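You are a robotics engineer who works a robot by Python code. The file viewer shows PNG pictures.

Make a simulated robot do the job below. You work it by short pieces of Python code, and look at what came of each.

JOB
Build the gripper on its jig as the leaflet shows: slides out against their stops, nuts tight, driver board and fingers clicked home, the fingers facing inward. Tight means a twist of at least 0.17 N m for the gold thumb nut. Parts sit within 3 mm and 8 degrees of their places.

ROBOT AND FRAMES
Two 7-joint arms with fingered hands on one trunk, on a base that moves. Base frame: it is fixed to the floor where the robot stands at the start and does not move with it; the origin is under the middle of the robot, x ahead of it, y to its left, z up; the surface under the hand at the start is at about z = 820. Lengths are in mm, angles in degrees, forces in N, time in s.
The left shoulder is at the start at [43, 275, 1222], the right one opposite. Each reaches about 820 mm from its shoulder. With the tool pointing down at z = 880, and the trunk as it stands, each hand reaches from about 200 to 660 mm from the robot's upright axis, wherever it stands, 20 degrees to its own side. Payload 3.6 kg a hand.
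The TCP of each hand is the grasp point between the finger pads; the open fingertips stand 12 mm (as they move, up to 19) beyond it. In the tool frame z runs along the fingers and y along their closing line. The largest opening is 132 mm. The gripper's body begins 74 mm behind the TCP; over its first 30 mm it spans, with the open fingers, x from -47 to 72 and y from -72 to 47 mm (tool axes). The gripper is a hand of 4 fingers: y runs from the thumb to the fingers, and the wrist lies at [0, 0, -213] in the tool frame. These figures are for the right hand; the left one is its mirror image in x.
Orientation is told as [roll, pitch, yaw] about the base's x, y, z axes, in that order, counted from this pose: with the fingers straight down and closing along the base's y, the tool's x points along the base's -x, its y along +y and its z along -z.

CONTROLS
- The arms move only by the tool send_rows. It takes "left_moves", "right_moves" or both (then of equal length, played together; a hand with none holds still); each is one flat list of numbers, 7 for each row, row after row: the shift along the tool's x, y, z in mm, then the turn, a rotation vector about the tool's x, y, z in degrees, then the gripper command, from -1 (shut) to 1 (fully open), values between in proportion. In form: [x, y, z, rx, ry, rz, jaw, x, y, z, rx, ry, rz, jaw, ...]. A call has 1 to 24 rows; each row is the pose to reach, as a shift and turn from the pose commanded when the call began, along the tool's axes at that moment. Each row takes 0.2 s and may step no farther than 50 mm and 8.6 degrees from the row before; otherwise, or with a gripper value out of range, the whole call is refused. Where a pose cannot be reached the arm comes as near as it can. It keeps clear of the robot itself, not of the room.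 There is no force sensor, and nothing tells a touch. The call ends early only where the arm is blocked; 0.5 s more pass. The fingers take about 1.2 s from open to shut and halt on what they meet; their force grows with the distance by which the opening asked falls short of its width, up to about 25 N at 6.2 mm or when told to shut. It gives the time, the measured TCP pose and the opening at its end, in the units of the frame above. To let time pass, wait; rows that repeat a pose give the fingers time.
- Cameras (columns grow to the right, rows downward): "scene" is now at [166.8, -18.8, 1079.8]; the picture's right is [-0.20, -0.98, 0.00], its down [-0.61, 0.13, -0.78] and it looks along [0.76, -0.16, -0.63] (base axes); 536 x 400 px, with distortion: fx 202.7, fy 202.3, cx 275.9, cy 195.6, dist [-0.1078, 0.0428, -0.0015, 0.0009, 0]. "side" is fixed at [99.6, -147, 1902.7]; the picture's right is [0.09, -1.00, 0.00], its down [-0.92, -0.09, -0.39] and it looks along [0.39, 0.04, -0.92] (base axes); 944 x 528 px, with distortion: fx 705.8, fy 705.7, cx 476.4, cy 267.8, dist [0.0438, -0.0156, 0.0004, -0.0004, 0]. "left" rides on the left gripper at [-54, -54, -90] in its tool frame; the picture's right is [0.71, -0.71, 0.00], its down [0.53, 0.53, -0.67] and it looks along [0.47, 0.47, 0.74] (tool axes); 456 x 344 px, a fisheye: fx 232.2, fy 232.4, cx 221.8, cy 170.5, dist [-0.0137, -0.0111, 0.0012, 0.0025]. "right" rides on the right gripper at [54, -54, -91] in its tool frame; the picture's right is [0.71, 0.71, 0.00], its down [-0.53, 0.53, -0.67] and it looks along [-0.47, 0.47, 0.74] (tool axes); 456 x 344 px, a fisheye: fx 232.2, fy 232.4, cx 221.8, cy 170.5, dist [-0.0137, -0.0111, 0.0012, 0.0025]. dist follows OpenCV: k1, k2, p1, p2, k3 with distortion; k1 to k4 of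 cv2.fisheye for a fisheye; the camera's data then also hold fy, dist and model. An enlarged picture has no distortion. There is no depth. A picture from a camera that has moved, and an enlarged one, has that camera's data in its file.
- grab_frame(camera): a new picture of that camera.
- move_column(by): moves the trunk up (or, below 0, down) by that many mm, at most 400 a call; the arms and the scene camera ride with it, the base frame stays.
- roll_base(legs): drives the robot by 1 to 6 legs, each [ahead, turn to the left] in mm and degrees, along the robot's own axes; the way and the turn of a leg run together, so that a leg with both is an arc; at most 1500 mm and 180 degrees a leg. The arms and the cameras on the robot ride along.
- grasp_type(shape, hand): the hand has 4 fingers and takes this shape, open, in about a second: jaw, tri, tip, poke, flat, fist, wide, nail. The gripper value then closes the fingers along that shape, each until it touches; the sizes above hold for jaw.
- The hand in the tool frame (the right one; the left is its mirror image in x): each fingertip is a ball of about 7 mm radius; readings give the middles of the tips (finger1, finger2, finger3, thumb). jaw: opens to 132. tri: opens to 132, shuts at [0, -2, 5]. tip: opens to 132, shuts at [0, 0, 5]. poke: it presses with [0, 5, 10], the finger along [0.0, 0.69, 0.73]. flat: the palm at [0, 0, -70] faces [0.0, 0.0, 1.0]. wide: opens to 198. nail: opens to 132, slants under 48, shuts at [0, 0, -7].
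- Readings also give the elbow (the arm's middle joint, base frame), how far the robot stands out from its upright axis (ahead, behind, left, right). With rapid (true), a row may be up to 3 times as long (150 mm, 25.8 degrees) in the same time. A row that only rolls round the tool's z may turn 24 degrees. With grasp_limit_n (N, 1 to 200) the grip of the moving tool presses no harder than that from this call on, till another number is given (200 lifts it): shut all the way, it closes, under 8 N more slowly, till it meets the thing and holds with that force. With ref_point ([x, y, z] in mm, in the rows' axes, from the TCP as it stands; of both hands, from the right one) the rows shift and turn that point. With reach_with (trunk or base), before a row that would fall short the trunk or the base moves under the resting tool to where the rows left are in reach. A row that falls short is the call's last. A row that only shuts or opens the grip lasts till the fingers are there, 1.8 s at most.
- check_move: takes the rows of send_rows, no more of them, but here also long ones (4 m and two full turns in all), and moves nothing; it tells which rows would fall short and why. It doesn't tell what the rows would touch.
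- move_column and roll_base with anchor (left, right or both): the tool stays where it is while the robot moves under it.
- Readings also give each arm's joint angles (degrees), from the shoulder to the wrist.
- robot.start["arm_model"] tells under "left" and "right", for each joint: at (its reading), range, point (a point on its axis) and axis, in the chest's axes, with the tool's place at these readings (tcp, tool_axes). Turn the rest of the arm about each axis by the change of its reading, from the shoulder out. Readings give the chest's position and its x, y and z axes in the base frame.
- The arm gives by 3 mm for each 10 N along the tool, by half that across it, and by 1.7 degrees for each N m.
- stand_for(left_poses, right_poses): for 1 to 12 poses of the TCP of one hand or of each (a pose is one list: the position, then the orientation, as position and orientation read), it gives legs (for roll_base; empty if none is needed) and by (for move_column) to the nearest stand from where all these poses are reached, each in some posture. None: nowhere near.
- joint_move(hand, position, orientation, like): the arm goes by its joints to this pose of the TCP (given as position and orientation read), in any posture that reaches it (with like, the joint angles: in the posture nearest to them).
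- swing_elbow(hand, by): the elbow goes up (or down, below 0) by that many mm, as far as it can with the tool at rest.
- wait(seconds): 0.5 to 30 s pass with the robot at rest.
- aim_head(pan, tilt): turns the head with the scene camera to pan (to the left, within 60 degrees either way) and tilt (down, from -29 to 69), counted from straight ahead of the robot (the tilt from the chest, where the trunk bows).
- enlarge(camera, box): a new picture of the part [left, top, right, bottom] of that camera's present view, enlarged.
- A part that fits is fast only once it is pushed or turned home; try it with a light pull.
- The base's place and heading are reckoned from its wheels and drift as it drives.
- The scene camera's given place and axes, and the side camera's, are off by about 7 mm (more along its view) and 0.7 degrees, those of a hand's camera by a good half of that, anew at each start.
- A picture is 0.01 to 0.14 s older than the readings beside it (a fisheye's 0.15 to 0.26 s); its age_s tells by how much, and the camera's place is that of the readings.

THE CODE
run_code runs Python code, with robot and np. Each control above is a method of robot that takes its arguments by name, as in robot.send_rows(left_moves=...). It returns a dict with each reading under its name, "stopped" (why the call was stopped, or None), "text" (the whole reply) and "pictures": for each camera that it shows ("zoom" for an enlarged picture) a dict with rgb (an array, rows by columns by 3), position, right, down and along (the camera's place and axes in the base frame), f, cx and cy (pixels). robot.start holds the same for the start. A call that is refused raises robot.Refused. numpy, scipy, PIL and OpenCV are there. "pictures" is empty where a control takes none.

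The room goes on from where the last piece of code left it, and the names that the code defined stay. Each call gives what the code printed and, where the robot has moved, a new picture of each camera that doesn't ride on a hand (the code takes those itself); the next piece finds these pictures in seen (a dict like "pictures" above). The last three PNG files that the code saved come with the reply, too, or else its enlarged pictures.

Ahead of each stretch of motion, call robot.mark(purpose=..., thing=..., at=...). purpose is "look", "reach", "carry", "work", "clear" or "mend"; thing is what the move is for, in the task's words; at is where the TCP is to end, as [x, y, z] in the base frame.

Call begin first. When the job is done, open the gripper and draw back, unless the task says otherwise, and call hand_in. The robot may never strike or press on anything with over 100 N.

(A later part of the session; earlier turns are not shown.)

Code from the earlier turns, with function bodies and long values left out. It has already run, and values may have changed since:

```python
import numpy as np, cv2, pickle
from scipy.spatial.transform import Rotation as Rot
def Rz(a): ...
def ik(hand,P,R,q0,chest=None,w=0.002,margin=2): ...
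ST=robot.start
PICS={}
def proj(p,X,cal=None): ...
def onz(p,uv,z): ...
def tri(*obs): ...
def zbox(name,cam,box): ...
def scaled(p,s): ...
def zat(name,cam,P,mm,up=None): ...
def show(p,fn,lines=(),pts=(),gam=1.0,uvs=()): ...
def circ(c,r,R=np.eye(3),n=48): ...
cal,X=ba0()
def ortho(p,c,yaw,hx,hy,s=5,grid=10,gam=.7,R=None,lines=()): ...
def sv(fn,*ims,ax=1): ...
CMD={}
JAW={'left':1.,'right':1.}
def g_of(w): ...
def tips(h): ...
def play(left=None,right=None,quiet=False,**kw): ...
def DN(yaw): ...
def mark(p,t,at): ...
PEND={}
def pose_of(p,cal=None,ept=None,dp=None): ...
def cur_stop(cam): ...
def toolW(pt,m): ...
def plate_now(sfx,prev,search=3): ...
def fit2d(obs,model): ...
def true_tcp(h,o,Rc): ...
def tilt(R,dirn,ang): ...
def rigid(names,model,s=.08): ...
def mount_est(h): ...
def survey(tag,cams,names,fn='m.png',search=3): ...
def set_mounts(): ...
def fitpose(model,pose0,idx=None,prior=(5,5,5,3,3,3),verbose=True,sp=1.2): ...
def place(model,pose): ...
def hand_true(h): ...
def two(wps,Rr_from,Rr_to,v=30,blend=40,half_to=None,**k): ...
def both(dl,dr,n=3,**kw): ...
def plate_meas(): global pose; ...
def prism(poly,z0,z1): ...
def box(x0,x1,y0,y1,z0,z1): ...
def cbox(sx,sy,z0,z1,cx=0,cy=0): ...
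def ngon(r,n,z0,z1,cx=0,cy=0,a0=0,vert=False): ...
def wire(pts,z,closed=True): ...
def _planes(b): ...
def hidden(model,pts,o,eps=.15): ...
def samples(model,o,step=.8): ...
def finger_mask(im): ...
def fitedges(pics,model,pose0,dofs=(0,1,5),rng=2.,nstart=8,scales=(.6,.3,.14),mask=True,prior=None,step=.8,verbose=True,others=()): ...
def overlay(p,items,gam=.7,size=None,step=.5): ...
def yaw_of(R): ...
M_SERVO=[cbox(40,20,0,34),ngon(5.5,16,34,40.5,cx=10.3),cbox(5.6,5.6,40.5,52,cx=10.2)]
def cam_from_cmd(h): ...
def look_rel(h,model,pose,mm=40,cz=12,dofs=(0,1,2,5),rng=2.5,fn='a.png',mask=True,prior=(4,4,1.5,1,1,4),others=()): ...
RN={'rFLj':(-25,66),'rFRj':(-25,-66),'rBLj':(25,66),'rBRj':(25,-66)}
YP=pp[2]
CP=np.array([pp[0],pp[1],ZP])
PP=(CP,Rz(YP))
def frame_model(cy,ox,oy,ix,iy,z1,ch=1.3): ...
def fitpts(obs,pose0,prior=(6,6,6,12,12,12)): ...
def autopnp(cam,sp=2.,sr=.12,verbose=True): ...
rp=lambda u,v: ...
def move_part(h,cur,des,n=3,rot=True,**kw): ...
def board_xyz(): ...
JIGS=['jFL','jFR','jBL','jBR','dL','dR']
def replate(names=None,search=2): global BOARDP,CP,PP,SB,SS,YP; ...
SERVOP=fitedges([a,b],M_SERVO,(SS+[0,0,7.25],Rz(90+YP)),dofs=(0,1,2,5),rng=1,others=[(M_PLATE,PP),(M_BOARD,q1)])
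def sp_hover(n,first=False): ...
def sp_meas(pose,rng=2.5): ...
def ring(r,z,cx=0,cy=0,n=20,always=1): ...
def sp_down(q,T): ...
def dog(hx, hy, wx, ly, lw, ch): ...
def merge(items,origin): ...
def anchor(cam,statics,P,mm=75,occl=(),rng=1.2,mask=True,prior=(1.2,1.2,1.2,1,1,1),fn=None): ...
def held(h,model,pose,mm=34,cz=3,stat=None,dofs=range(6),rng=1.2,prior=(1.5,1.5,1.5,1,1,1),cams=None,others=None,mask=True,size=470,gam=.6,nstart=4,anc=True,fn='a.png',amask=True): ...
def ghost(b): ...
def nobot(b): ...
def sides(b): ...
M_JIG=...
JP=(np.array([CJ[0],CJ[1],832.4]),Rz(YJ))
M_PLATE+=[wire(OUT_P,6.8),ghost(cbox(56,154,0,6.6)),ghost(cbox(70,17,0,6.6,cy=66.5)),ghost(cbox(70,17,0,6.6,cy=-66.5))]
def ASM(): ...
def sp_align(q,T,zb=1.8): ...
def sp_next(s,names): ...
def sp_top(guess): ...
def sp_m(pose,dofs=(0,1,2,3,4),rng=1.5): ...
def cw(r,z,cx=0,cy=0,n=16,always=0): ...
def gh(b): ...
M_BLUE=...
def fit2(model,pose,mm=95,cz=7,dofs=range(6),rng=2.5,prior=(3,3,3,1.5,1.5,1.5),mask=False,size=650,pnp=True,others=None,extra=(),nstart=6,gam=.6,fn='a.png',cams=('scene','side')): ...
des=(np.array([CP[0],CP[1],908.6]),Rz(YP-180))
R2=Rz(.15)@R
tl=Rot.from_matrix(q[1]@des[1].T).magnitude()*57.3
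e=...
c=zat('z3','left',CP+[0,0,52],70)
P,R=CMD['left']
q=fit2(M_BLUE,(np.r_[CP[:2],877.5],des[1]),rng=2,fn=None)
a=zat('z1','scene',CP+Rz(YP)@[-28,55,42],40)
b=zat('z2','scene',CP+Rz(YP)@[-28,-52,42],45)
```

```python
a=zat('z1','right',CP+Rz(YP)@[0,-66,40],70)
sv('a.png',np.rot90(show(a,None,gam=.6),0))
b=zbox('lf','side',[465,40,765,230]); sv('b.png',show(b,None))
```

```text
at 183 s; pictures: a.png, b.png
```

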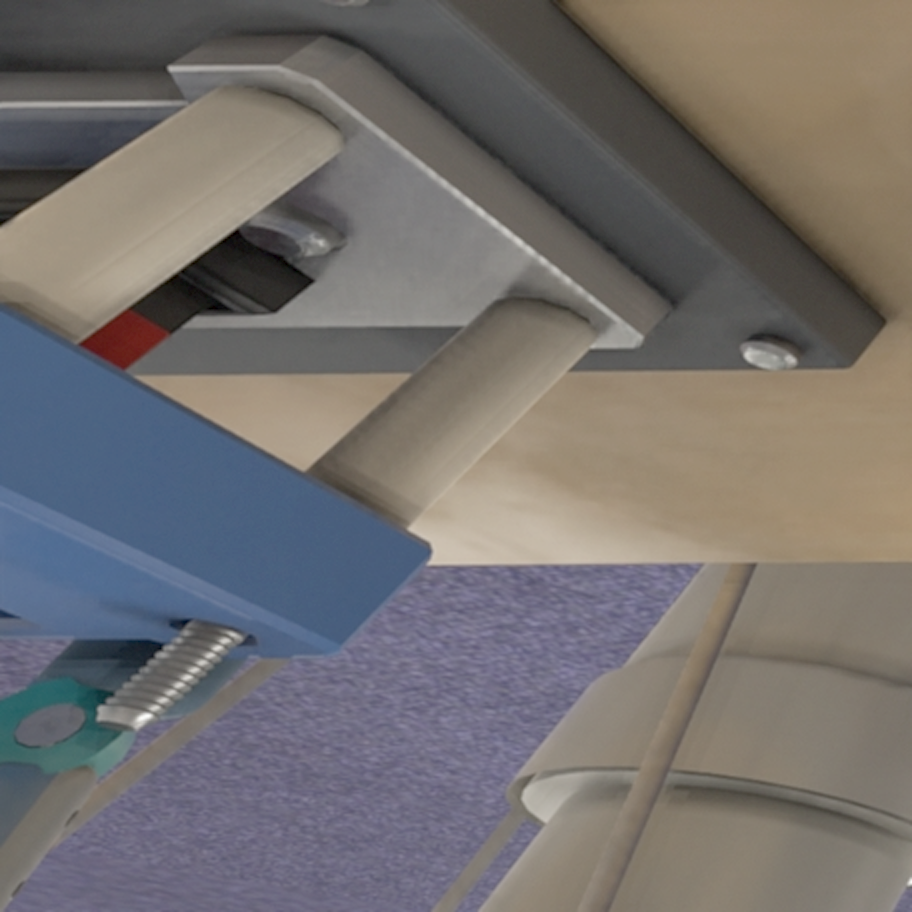

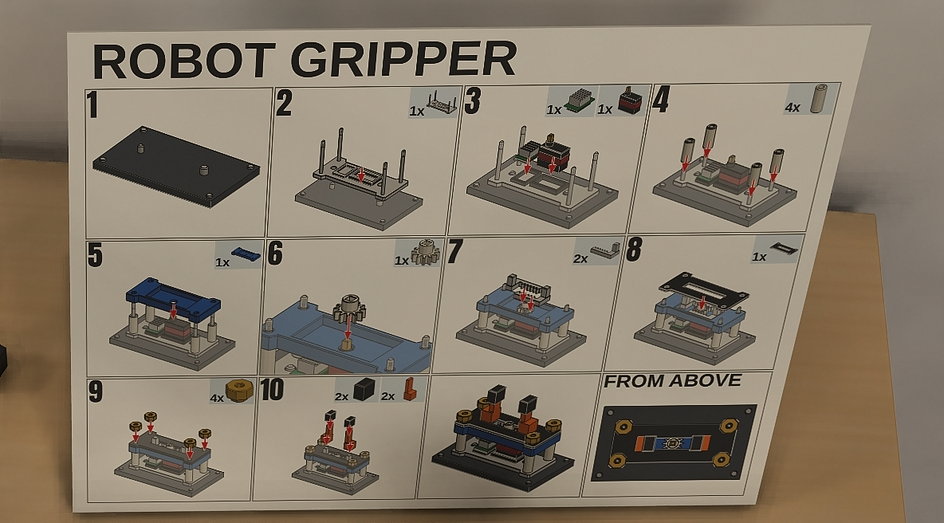

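```python
c=[]
for nm,p in PICS.items():
    t=p['st']['t']
    if 100<t<178:
        for r in ('rFLj','rBLj','rBRj','rFRj'):
            W=X[r]-[0,0,28]; uv=proj(p,W)[0]; H,Wd=p['rgb'].shape[:2]; o,Rc=pose_of(p)
            if 20<uv[0]<Wd-20 and 20<uv[1]<H-20 and (W-o)@Rc[:,2]>0 and p['cam']!='side': c.append((round(p['f']/np.linalg.norm(W-o),1),nm,r,t))
c.sort(reverse=True); print(c[:30])
print([ (b['z']) for b in M_SERVO if 'z' in b], SERVOP[0]); print([ (b['z']) for b in M_PLATE if 'z' in b])
```

```text
[(np.float64(12.2), 's151_scene_dL', 'rFLj', 132.1), (np.float64(12.2), 's149_scene_dL', 'rFLj', 132.1), (np.float64(12.2), 's147_scene_dL', 'rFLj', 120.6), (np.float64(12.2), 's146_scene_dL', 'rFLj', 119.5), (np.float64(12.2), 's145_scene_dL', 'rFLj', 119.5), (np.float64(12.2), 's143_scene_dL', 'rFLj', 119.5), (np.float64(12.1), 's163_scene_dL', 'rFLj', 168.3), (np.float64(12.1), 's161_scene_dL', 'rFLj', 161.7), (np.float64(12.1), 's160_scene_dL', 'rFLj', 161.7), (np.float64(12.1), 's158_scene_dL', 'rFLj', 161.7), (np.float64(12.1), 's157_scene_dL', 'rFLj', 161.7), (np.float64(12.1), 's154_scene_dL', 'rFLj', 148.3), (np.float64(12.1), 's141_scene_dL', 'rFLj', 108.4), (np.float64(12.1), 's140_scene_dL', 'rFLj', 107.6), (np.float64(12.0), 's166_scene_dL', 'rFLj', 177.4), (np.float64(12.0), 's165_scene_dL', 'rFLj', 177.4), (np.float64(12.0), 's162_scene_dL', 'rFLj', 162.3), (np.float64(12.0), 's138_scene_dL', 'rFLj', 105.1), (np.float64(11.3), 'h_right', 'rFRj', 162.3), (np.float64(10.9), 's162_right_rBRj', 'rBRj', 162.3), (np.float64(10.7), 's161_right_rBRj', 'rBRj', 161.7), (np.float64(10.7), 's161_right_dR', 'rBRj', 161.7), (np.float64(10.7), 's160_right_rBRj', 'rBRj', 161.7), (np.float64(10.7), 's160_right_dR', 'rBRj', 161.7), (np.float64(10.7), 's157_right_rBRj',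 'rBRj', 161.7), (np.float64(10.2), 's165_left_rFRj', 'rFRj', 177.4), (np.float64(10.2), 's147_right_rFLj', 'rFLj', 120.6), (np.float64(10.2), 's147_right_jFL', 'rFLj', 120.6), (np.float64(10.0), 's154_scene_jBR', 'rBRj', 148.3), (np.float64(10.0), 's151_scene_jBR', 'rBRj', 132.1)]
[(0, 34), (34, 40.5), (40.5, 52)] [365.47 -97.73 839.87]
[(6.2, 11.4), (6.2, 11.4), (6.2, 11.4), (6.2, 11.4), (6.2, 12.4), (6.2, 12.4), (6.2, 12.4), (6.2, 12.4), (7, 71), (7, 71), (7, 71), (7, 71), (0, 6.6), (0, 6.6), (0, 6.6)]
at 183 s; pictures: none, as the robot has not moved
```

```python
p=scaled(PICS['s163_scene_dL'],1.6); r=X['rFLj']
im1=show(p,None,gam=.6,lines=[(circ([r[0],r[1],z],7.2),k) for k,z in enumerate((876,878,880))])
p2=scaled(PICS['s161_right_rBRj'],1.6); r=X['rBRj']
im2=show(p2,None,gam=.6,lines=[(circ([r[0],r[1],z],7.2),k) for k,z in enumerate((876,878,880))])
sv('a.png',im1,im2)
Ps=[zat('k%d'%i,'scene',CP+Rz(YP)@v,36) for i,v in enumerate([(-25,62,52),(25,62,58),(-25,-62,52),(0,0,52)])]+[zat('k5','side',CP+Rz(YP)@[0,62,55],80),zat('k6','side',CP+Rz(YP)@[0,-62,55],80)]
q=fitedges(Ps,M_BLUE,q,dofs=range(6),rng=1,prior=(3,3,3,1.5,1.5,1.5),mask=False,others=ASM())
ims=[overlay(p,[(M_BLUE,q),(merge(ASM(),CP),(CP,np.eye(3)))],gam=.6,size=450) for p in Ps[:4]]
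sv('b.png',np.concatenate(ims[:2],1),np.concatenate(ims[2:4],1),ax=0)
```

```text
edgefit [364.66 -89.02 879.9 ] rpy [  -0.21    0.32 -178.89] moved [-0.11 -0.11 -0.08  0.32  0.07  0.06] [np.float64(2.3), np.float64(2.71), np.float64(1.93), np.float64(2.08), np.float64(1.71), np.float64(1.86)] [240, 187, 265, 324, 742, 816]
at 183 s; pictures: a.png, b.png
```

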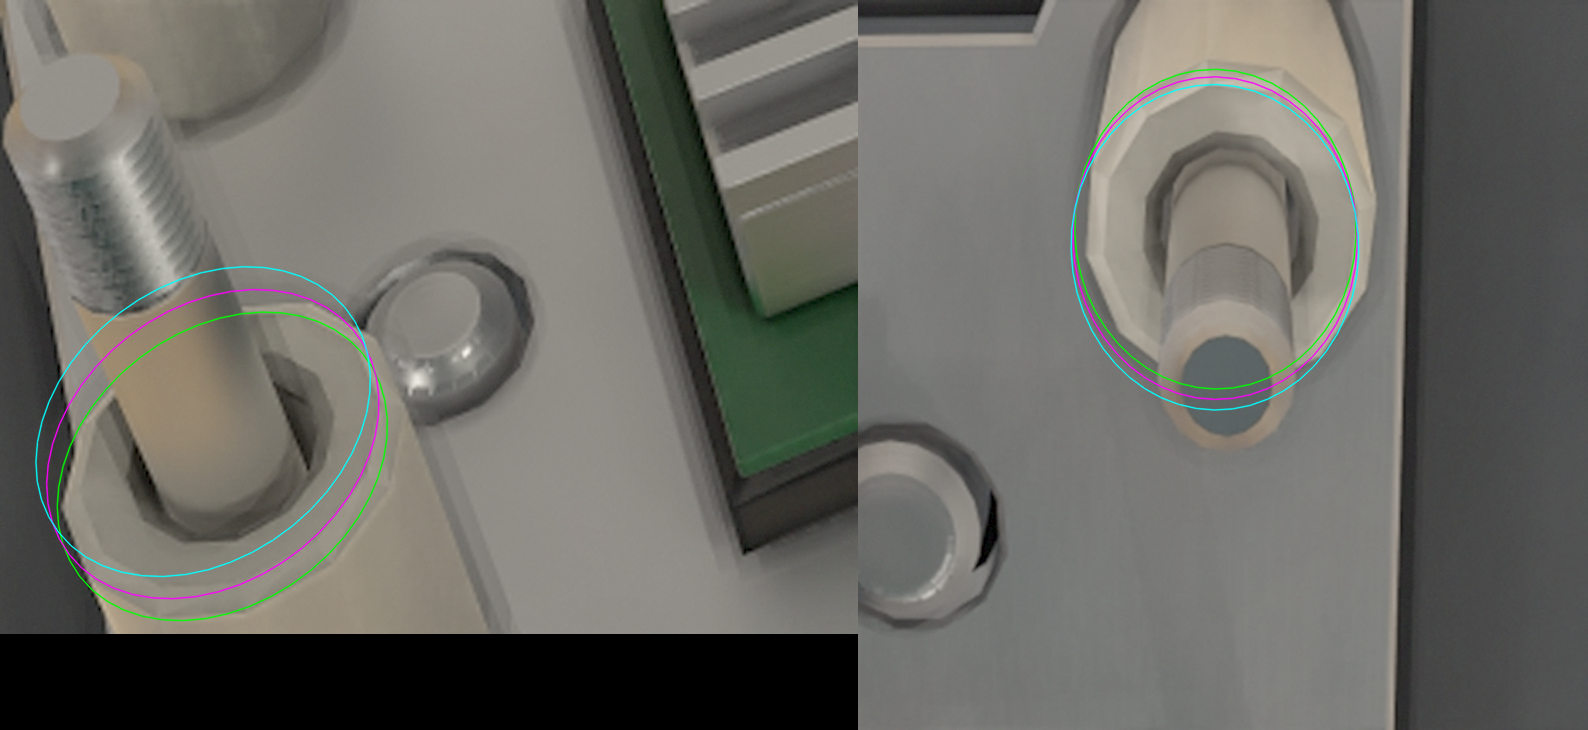

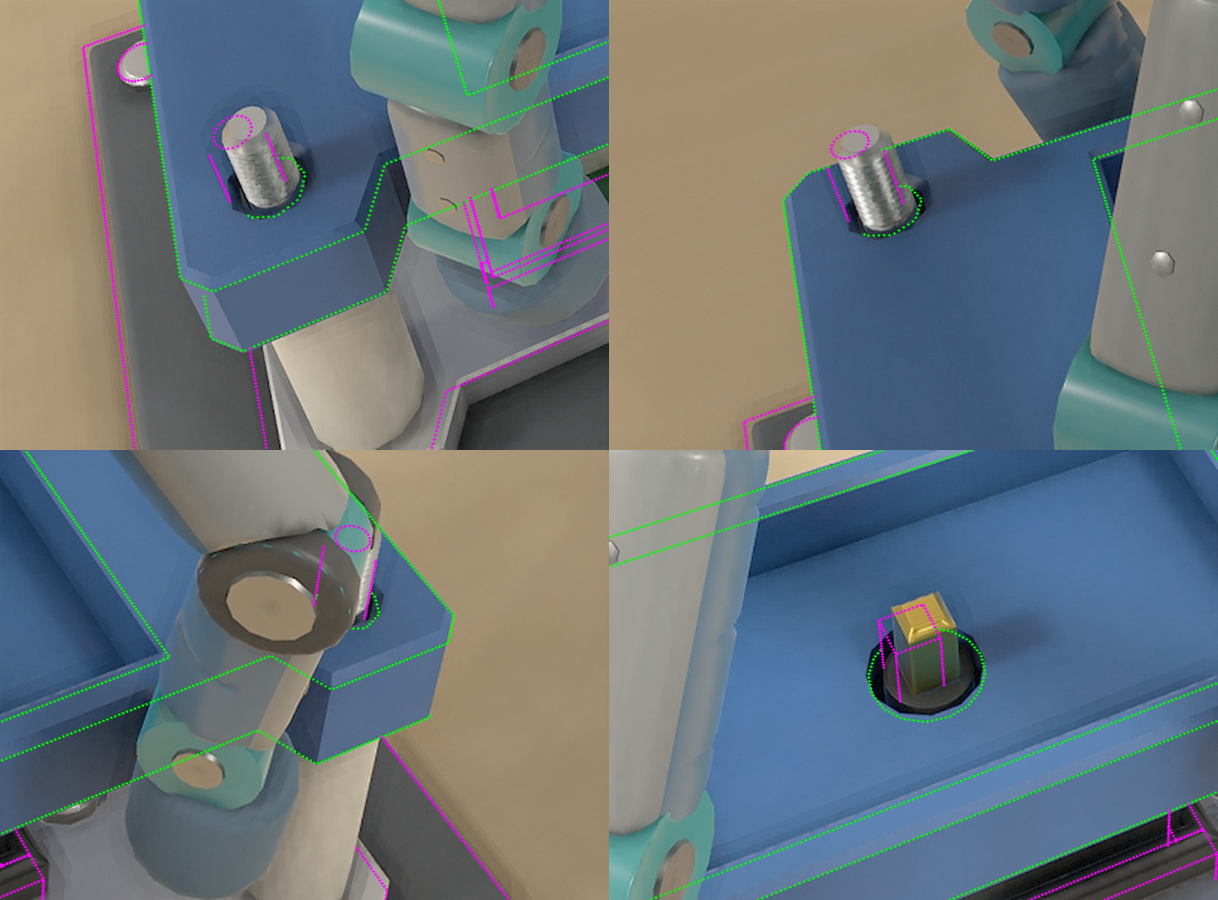

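```python
survey('s',['scene'],JIGS,search=1.5,fn=None); autopnp('scene')
survey('s',['scene','side'],list(RN),search=3,fn='m.png')
D={}
for v in PEND.values(): D.setdefault(v[1],[]).append((v[0],v[2]))
for n,o in D.items():
    if len(o)==2: Q,e=tri(*o); print(n,Q,e,Q-X[n])
Ps=[zat('k1','scene',CP+Rz(YP)@[-25,55,5],45),zat('k2','scene',CP+Rz(YP)@[-25,-55,5],45),zat('k3','side',CP+Rz(YP)@[-25,0,5],130)]
qp=fitedges(Ps,M_PLATE,PP,dofs=(0,1,2,5),rng=1.5,others=[(M_BLUE,q)])
sv('a.png',*[overlay(p,[(M_PLATE,qp),(M_JIG,JP),(M_BLUE,q)],gam=.6,size=650) for p in Ps[:2]])
```

```text
pnp scene dp [-0.06  0.03  0.03  0.    0.   -0.  ] +- [0.24 0.24 0.28] used {'jFL': 0.1, 'jFR': 0.1}
rFLj [338.48 -22.81 905.9 ] [0.02 0.02] [-0.01 -0.62 -0.05]
rFRj [ 342.3  -154.84  902.26] [0.19 0.19] [ 1.8  -0.66 -3.69]
rBLj [388.55 -21.65 905.85] [0.02 0.02] [ 0.05 -0.21 -0.1 ]
rBRj [ 386.02 -150.83  913.31] [0.12 0.12] [-4.47  2.59  7.36]
edgefit [365.16 -88.18 831.62] rpy [0.   0.   1.31] moved [ 0.66 -0.37 -1.03  0.    0.    0.45] [np.float64(3.85), np.float64(4.29), np.float64(4.51)] [290, 241, 310]
at 183 s; pictures: m.png, a.png
```

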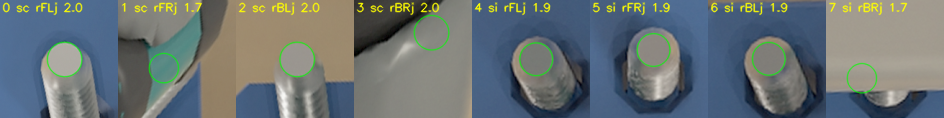

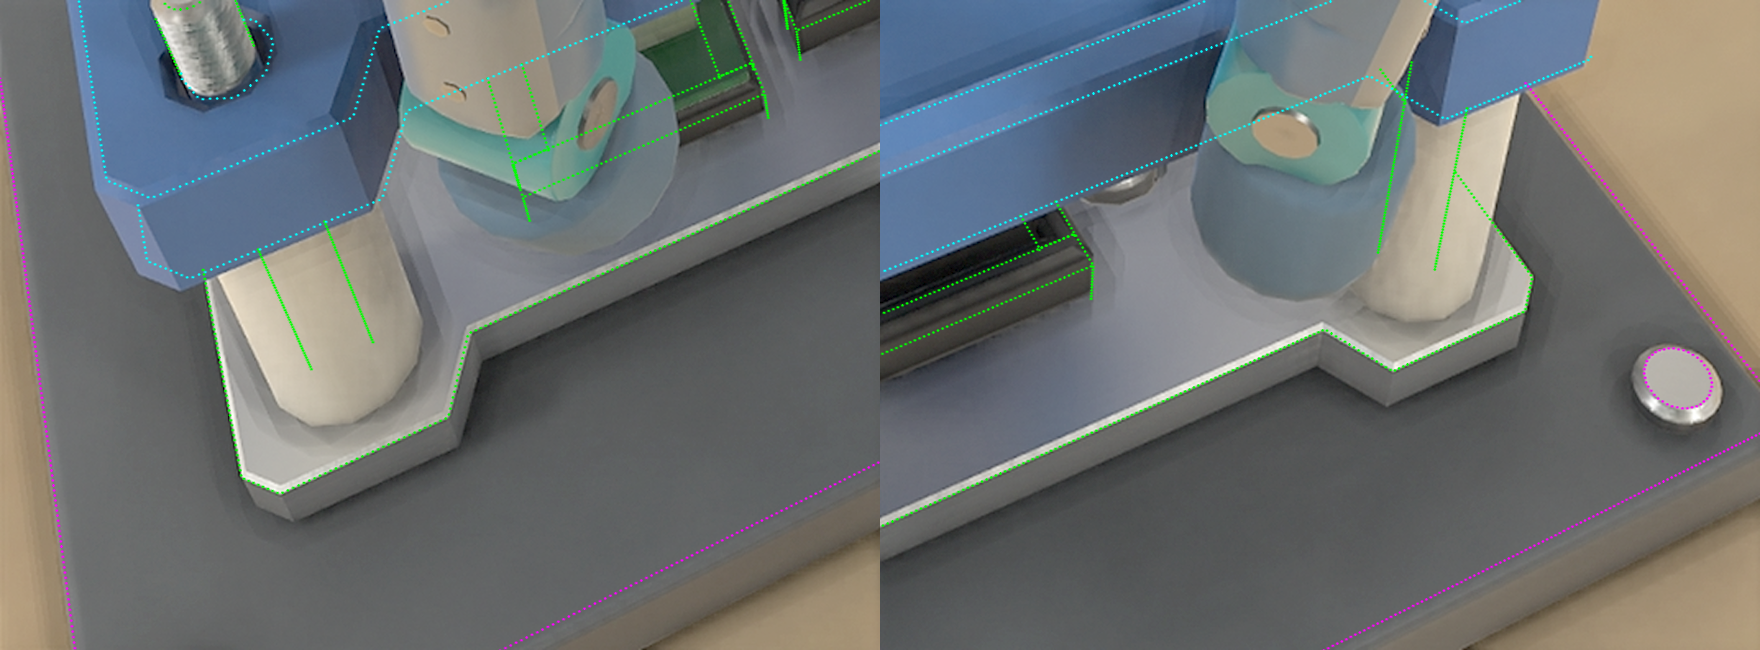

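```python
Ps=[zat('k%d'%i,'scene',CP+Rz(YP)@v,36) for i,v in enumerate([(-25,62,52),(25,62,58),(-25,-62,52),(0,0,52)])]+[zat('k5','side',CP+Rz(YP)@[0,62,55],80),zat('k6','side',CP+Rz(YP)@[0,-62,55],80)]
q=fitedges(Ps,M_BLUE,(np.r_[CP[:2],878.3],Rz(YP-180)),dofs=range(6),rng=1.5,prior=(3,3,3,1.5,1.5,1.5),mask=False,others=ASM())
ims=[overlay(p,[(M_BLUE,q),(merge(ASM(),CP),(CP,np.eye(3)))],gam=.6,size=450) for p in Ps[:4]]
sv('b.png',np.concatenate(ims[:2],1),np.concatenate(ims[2:4],1),ax=0)
```

```text
edgefit [365.05 -87.85 878.61] rpy [  -0.45    0.53 -178.89] moved [ 0.55 -0.04  0.31  0.46 -0.52  0.25] [np.float64(1.99), np.float64(2.68), np.float64(1.94), np.float64(2.12), np.float64(1.96), np.float64(1.56)] [250, 187, 275, 333, 751, 820]
at 183 s; pictures: b.png
```

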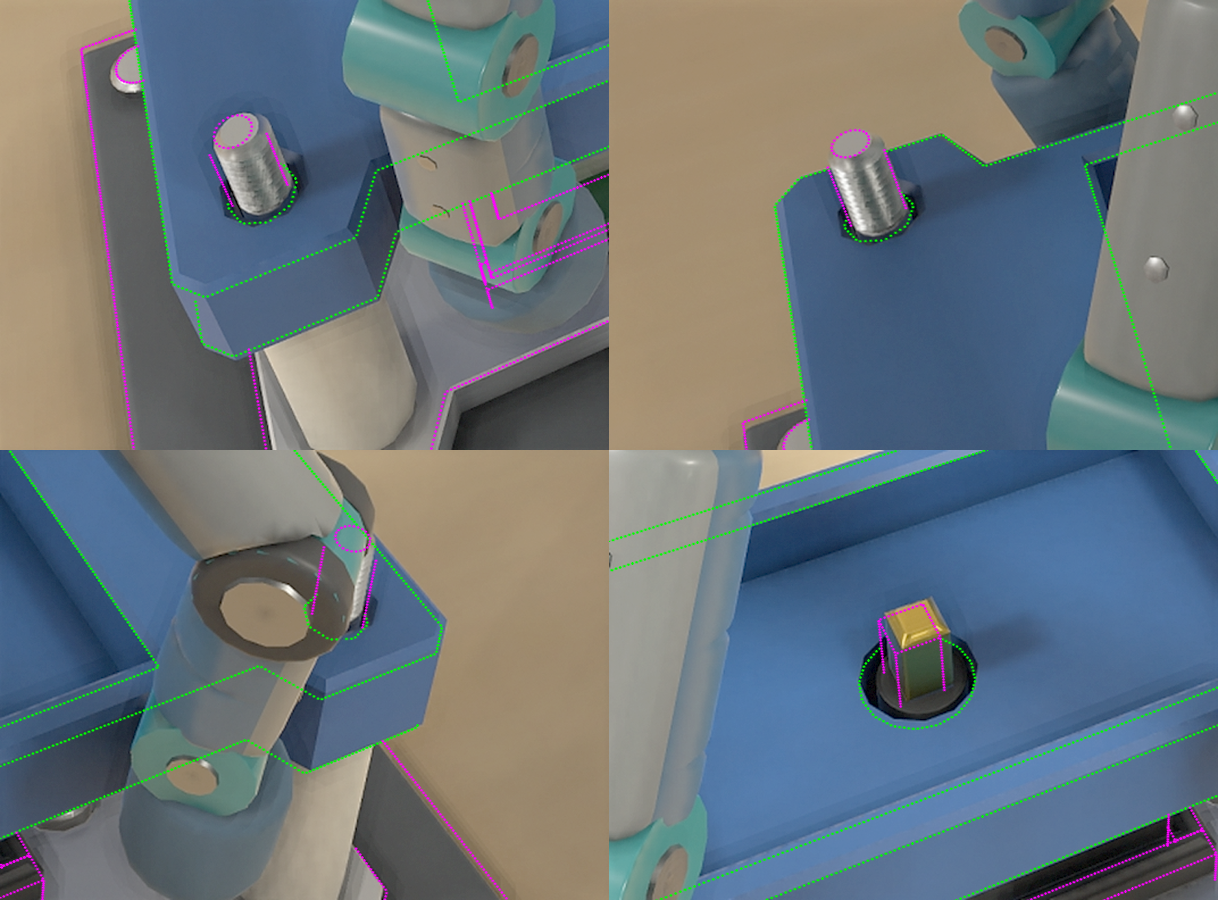

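```python
a=zbox('l1','side',[545,125,680,180]); b=zbox('l2','side',[595,168,725,226])
sv('a.png',show(a,None),show(b,None),ax=0)
a=zat('r1','scene',[325,138,830],45); b=zat('r2','side',[325,138,830],60); c=zat('r3','scene',[520,108,830],50)
sv('b.png',show(a,None,gam=.7),show(b,None,gam=.7)); sv('c.png',show(c,None,gam=.7))
```

```text
at 183 s; pictures: a.png, b.png, c.png
```

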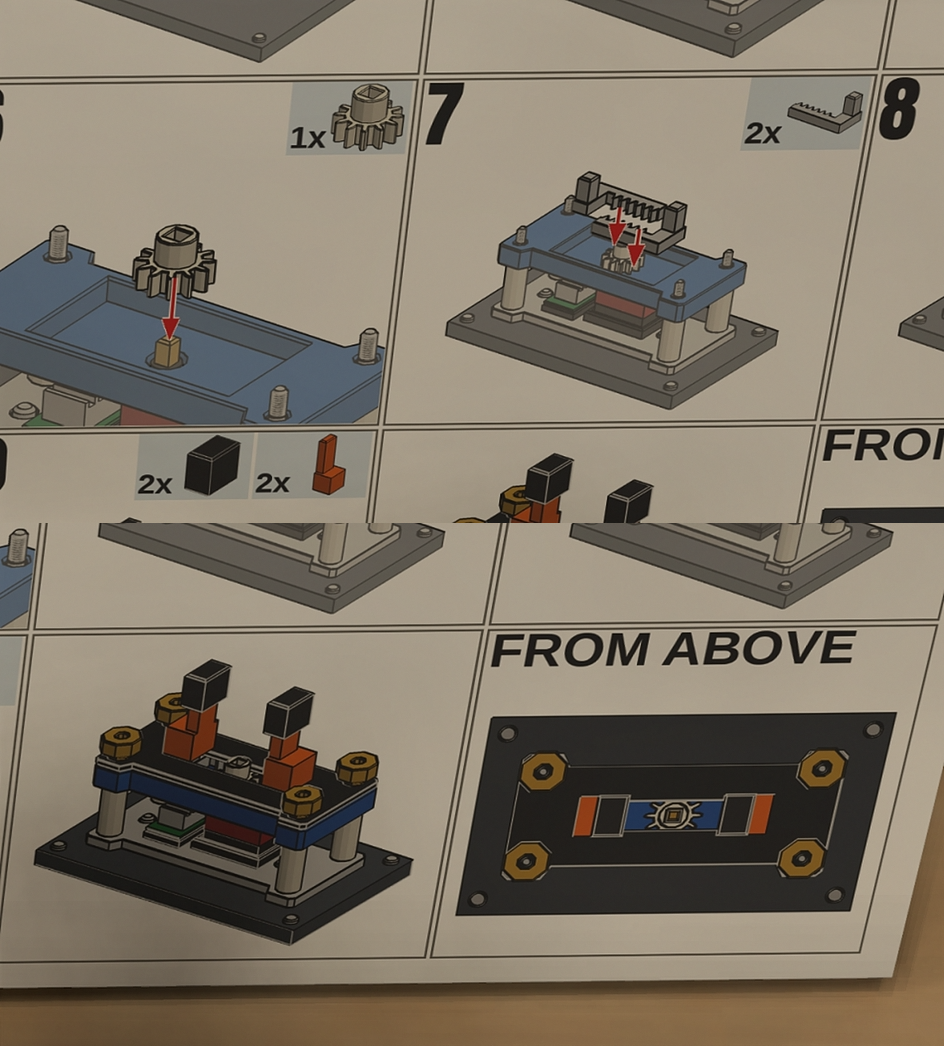

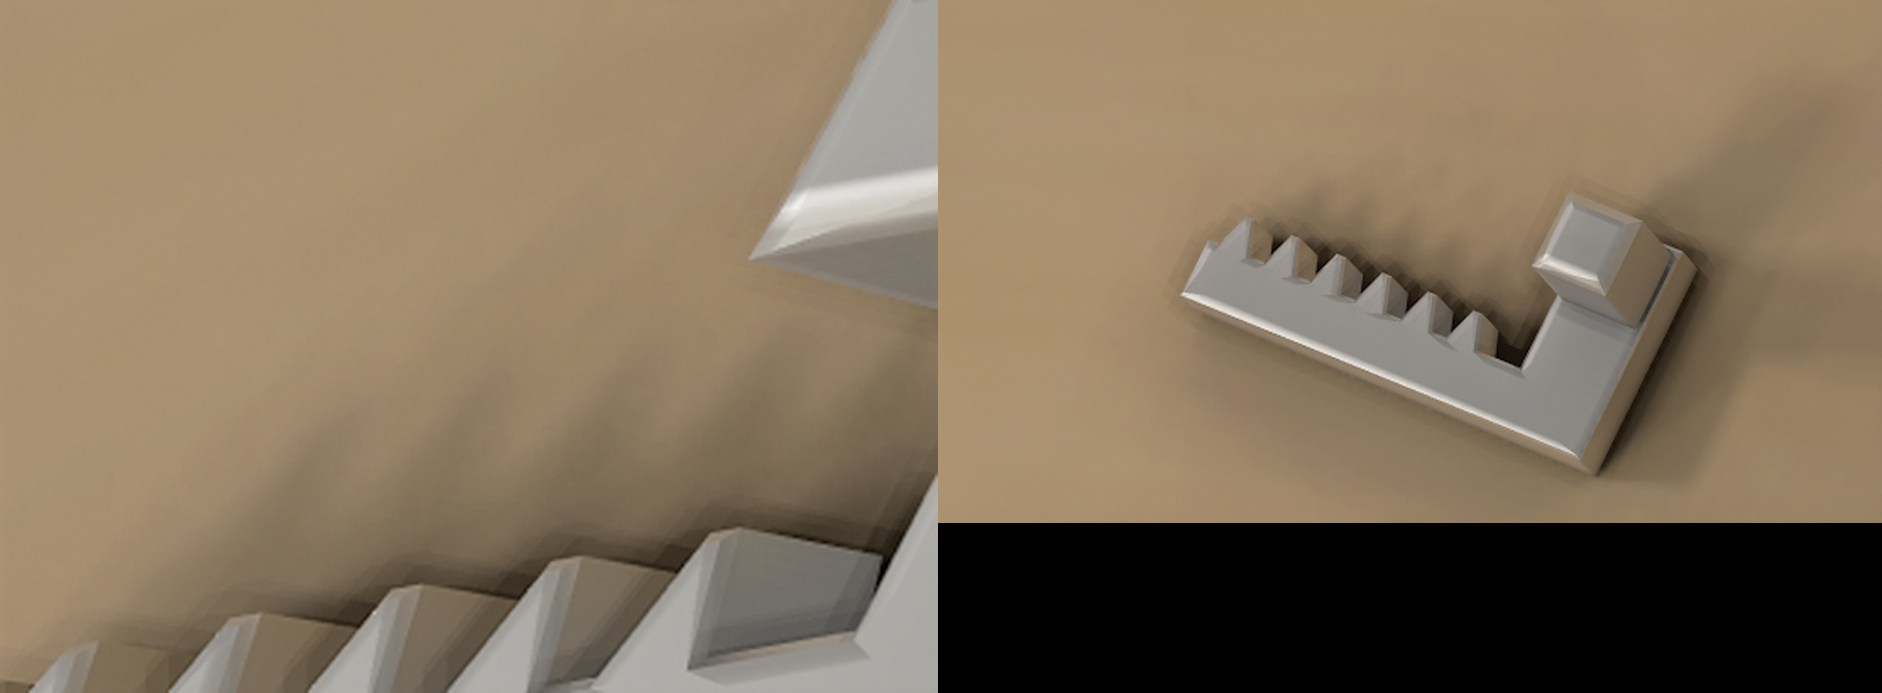

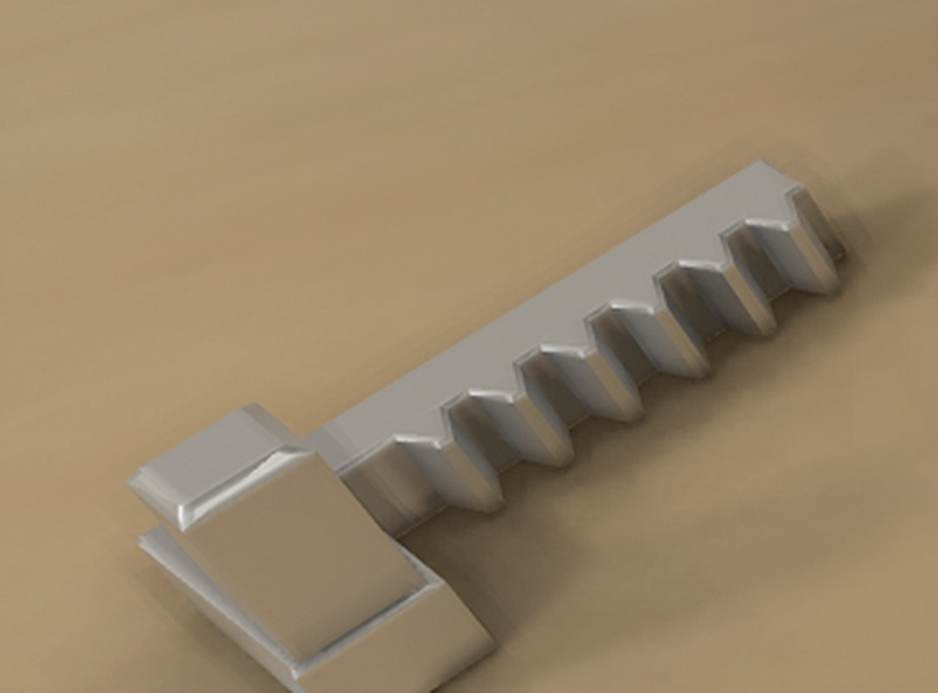

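```python
b=PICS['r2']; a=zbox('r1','scene',[0,335,110,400]); 
# post top centre from both cameras
print(onz(b,[(1590-938,235)],845), onz(b,[(1181-938,293),(1581-938,458)],829))
sv('a.png',show(a,None,gam=.7))
c=onz(b,[(1590-938,235)],845)[0]
sv('b.png',ortho(b,[c[0],c[1],829],-17.5,35,65,s=12,grid=5))
```

```text
[[327.12 112.77 845.  ]] [[318.42 165.42 829.  ]
 [303.23 112.67 829.  ]]
at 183 s; pictures: a.png, b.png
```

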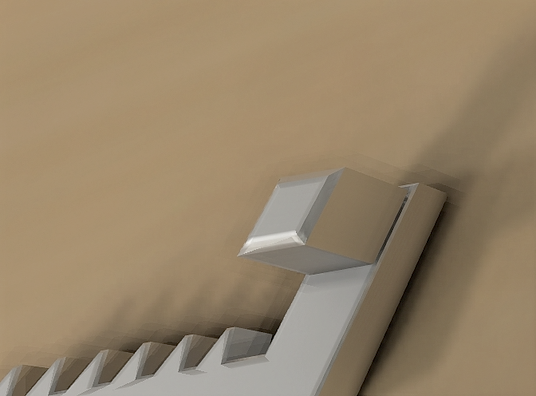

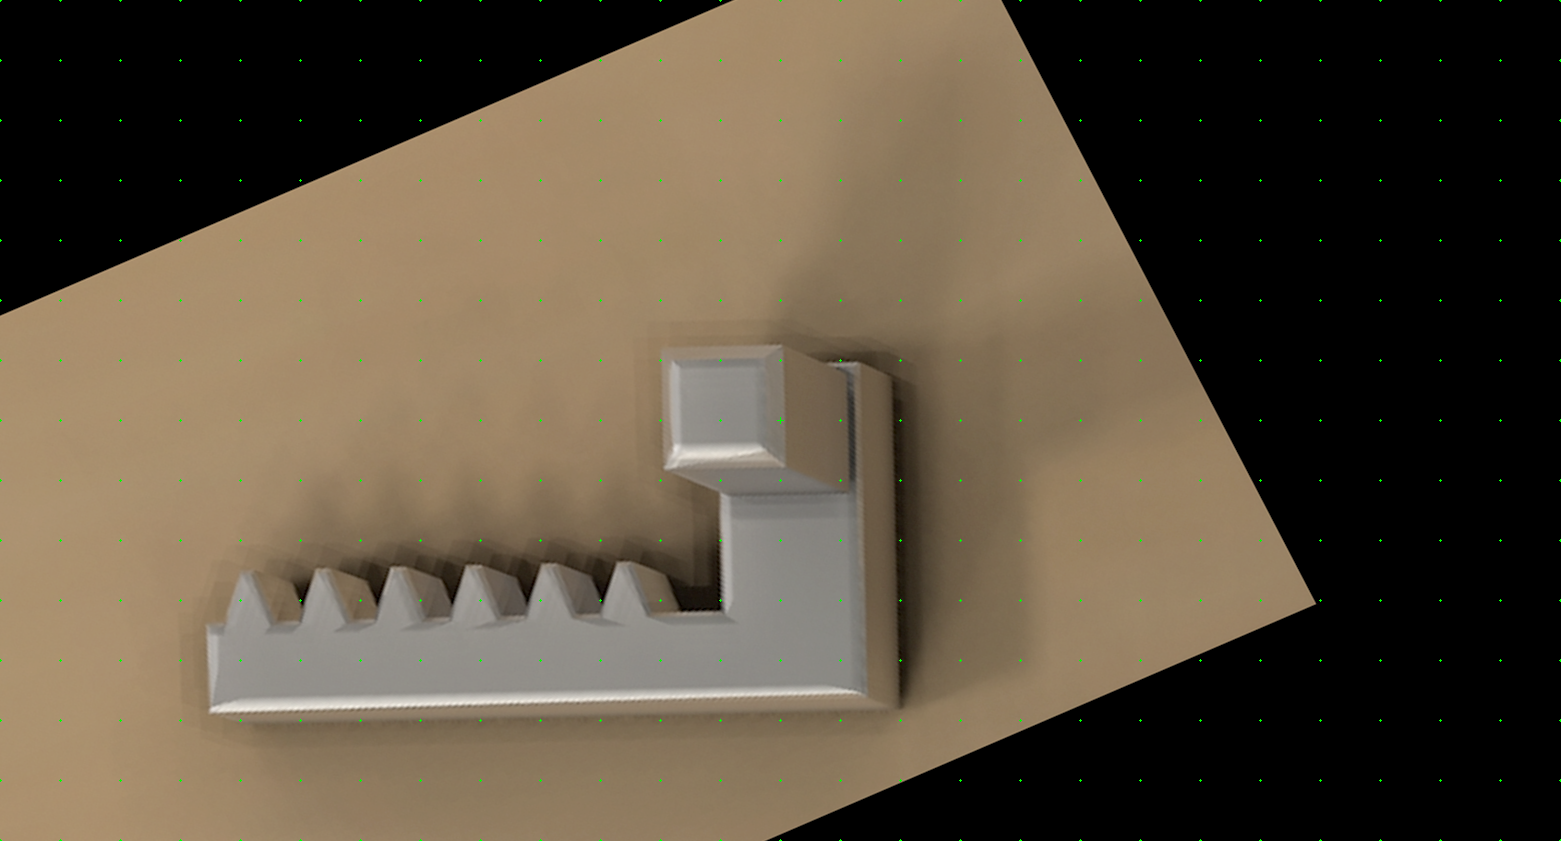

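```python
def tooth(y): return prism([(-15,y-2.0),(-10.9,y-.5),(-10.9,y+.5),(-15,y+2.0)],0,10)
M_RACK=[box(-22,-15,6,48.6,0,10),box(-22,6,-6,6,0,10),cbox(10,10,10,28.8),wire([(3.7,3.7),(-3.7,3.7),(-3.7,-3.7),(3.7,-3.7)],30)]+[tooth(13.7+6.283*i) for i in range(6)]
RB=fitedges(['r1','r2'],M_RACK,(np.array([325.6,112,820.5]),Rz(-15.8)),dofs=(0,1,2,5),rng=1.5,prior=(3,3,1,1,1,3))
c=zat('r3','scene',[520,115,830],70)
Pp=onz(c,[(0,0)],850); 
sv('a.png',overlay('r1',[(M_RACK,RB)],size=520),overlay('r2',[(M_RACK,RB)],size=520)); sv('b.png',show(c,None,gam=.7))
for P in ([326,112,846],[326,112,880],[330,80,900],[345,0,925],[364.6,-125,925],[364.6,-125,908]):
    for y in (-15.8,74.2):
        q_,e1,e2=ik('left',P,DN(y),ST['left_joint angles']); print(P,y,q_.round(0),round(e1,1),round(e2,1),end=' | ')
    print()
```

```text
edgefit [325.91 112.56 818.53] rpy [  0.     0.   -17.32] moved [ 0.31  0.56 -1.97  0.    0.   -1.52] [np.float64(2.36), np.float64(2.76)] [458, 772]
[326, 112, 846] -15.8 [  72.   46. -100.  136. -121.   72.   16.] 0.0 0.0 | [326, 112, 846] 74.2 [  54.   47.  -82.  136. -123.   88.   97.] 0.0 0.0 | 
[326, 112, 880] -15.8 [  77.   48.  -98.  140. -115.   73.   17.] 0.0 0.0 | [326, 112, 880] 74.2 [  62.   49.  -82.  140. -117.   87.  101.] 0.0 0.0 | 
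[330, 80, 900] -15.8 [  82.   44.  -96.  136. -109.   73.   18.] 0.0 0.0 | [330, 80, 900] 74.2 [  69.   44.  -83.  136. -111.   85.  104.] 0.0 0.0 | 
[345, 0, 925] -15.8 [ 90.  32. -92. 123. -98.  72.  16.] 0.0 0.0 | [345, 0, 925] 74.2 [  83.   32.  -86.  123. -100.   79.  105.] 0.0 0.0 | 
[364.6, -125, 925] -15.8 [ 94.  13. -89.  94. -90.  73.   6.] 0.0 0.0 | [364.6, -125, 925] 74.2 [ 94.  13. -89.  94. -90.  73.  96.] 0.0 0.0 | 
[364.6, -125, 908] -15.8 [ 92.  12. -91.  93. -92.  72.   6.] 0.0 0.0 | [364.6, -125, 908] 74.2 [ 90.  12. -89.  93. -93.  74.  96.] 0.0 0.0 |
at 183 s; pictures: a.png, b.png
```

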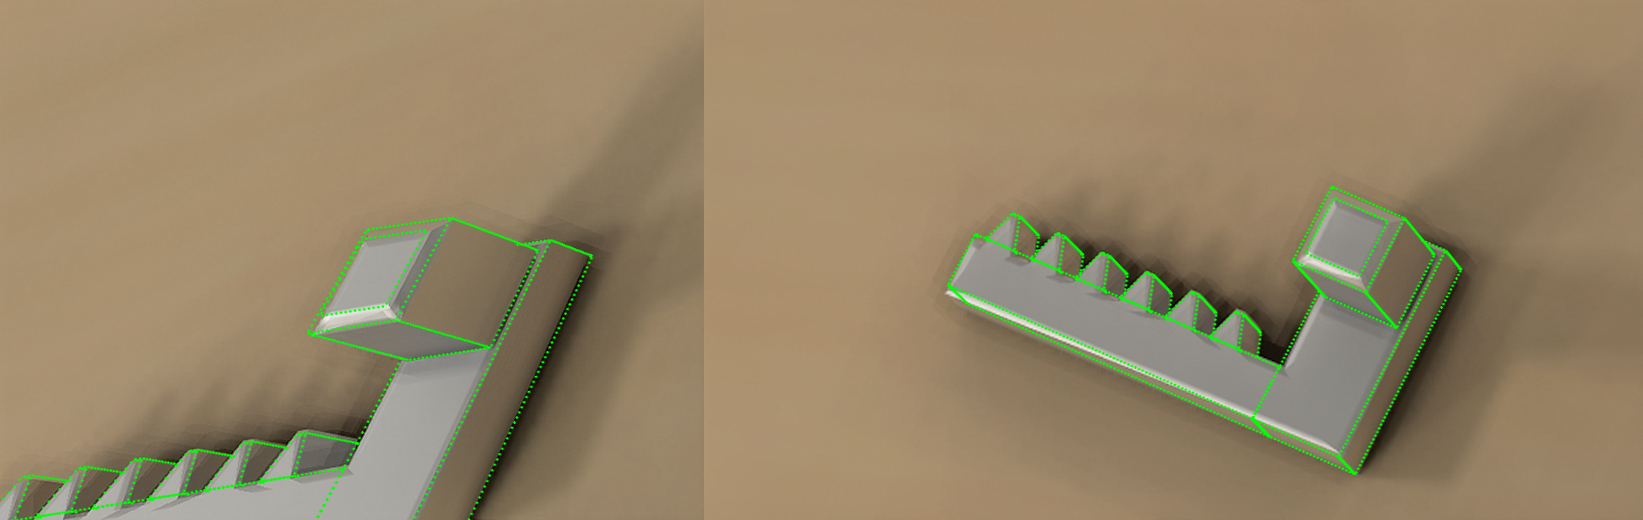

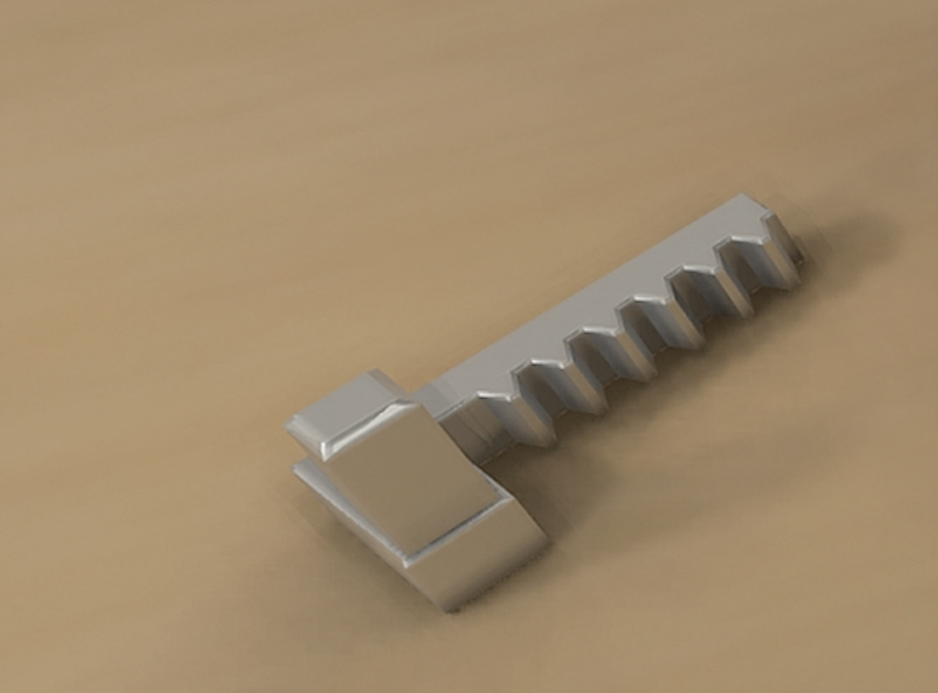

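```python
cam_from_cmd('right')
S=X['pin']; a=zat('p1','right',S-[0,0,5],24); d=zat('p2','side',S-[0,0,5],45); s=zat('p3','scene',S-[0,0,5],40)
sv('a.png',ortho(a,[S[0]-3,S[1],839.5],0,19,19,s=20,grid=2),ortho(a,[S[0]-3,S[1],829.5],0,19,19,s=20,grid=2))
sv('b.png',show(d,None,gam=.7),show(s,None,gam=.7))
```

```text
at 183 s; pictures: a.png, b.png
```

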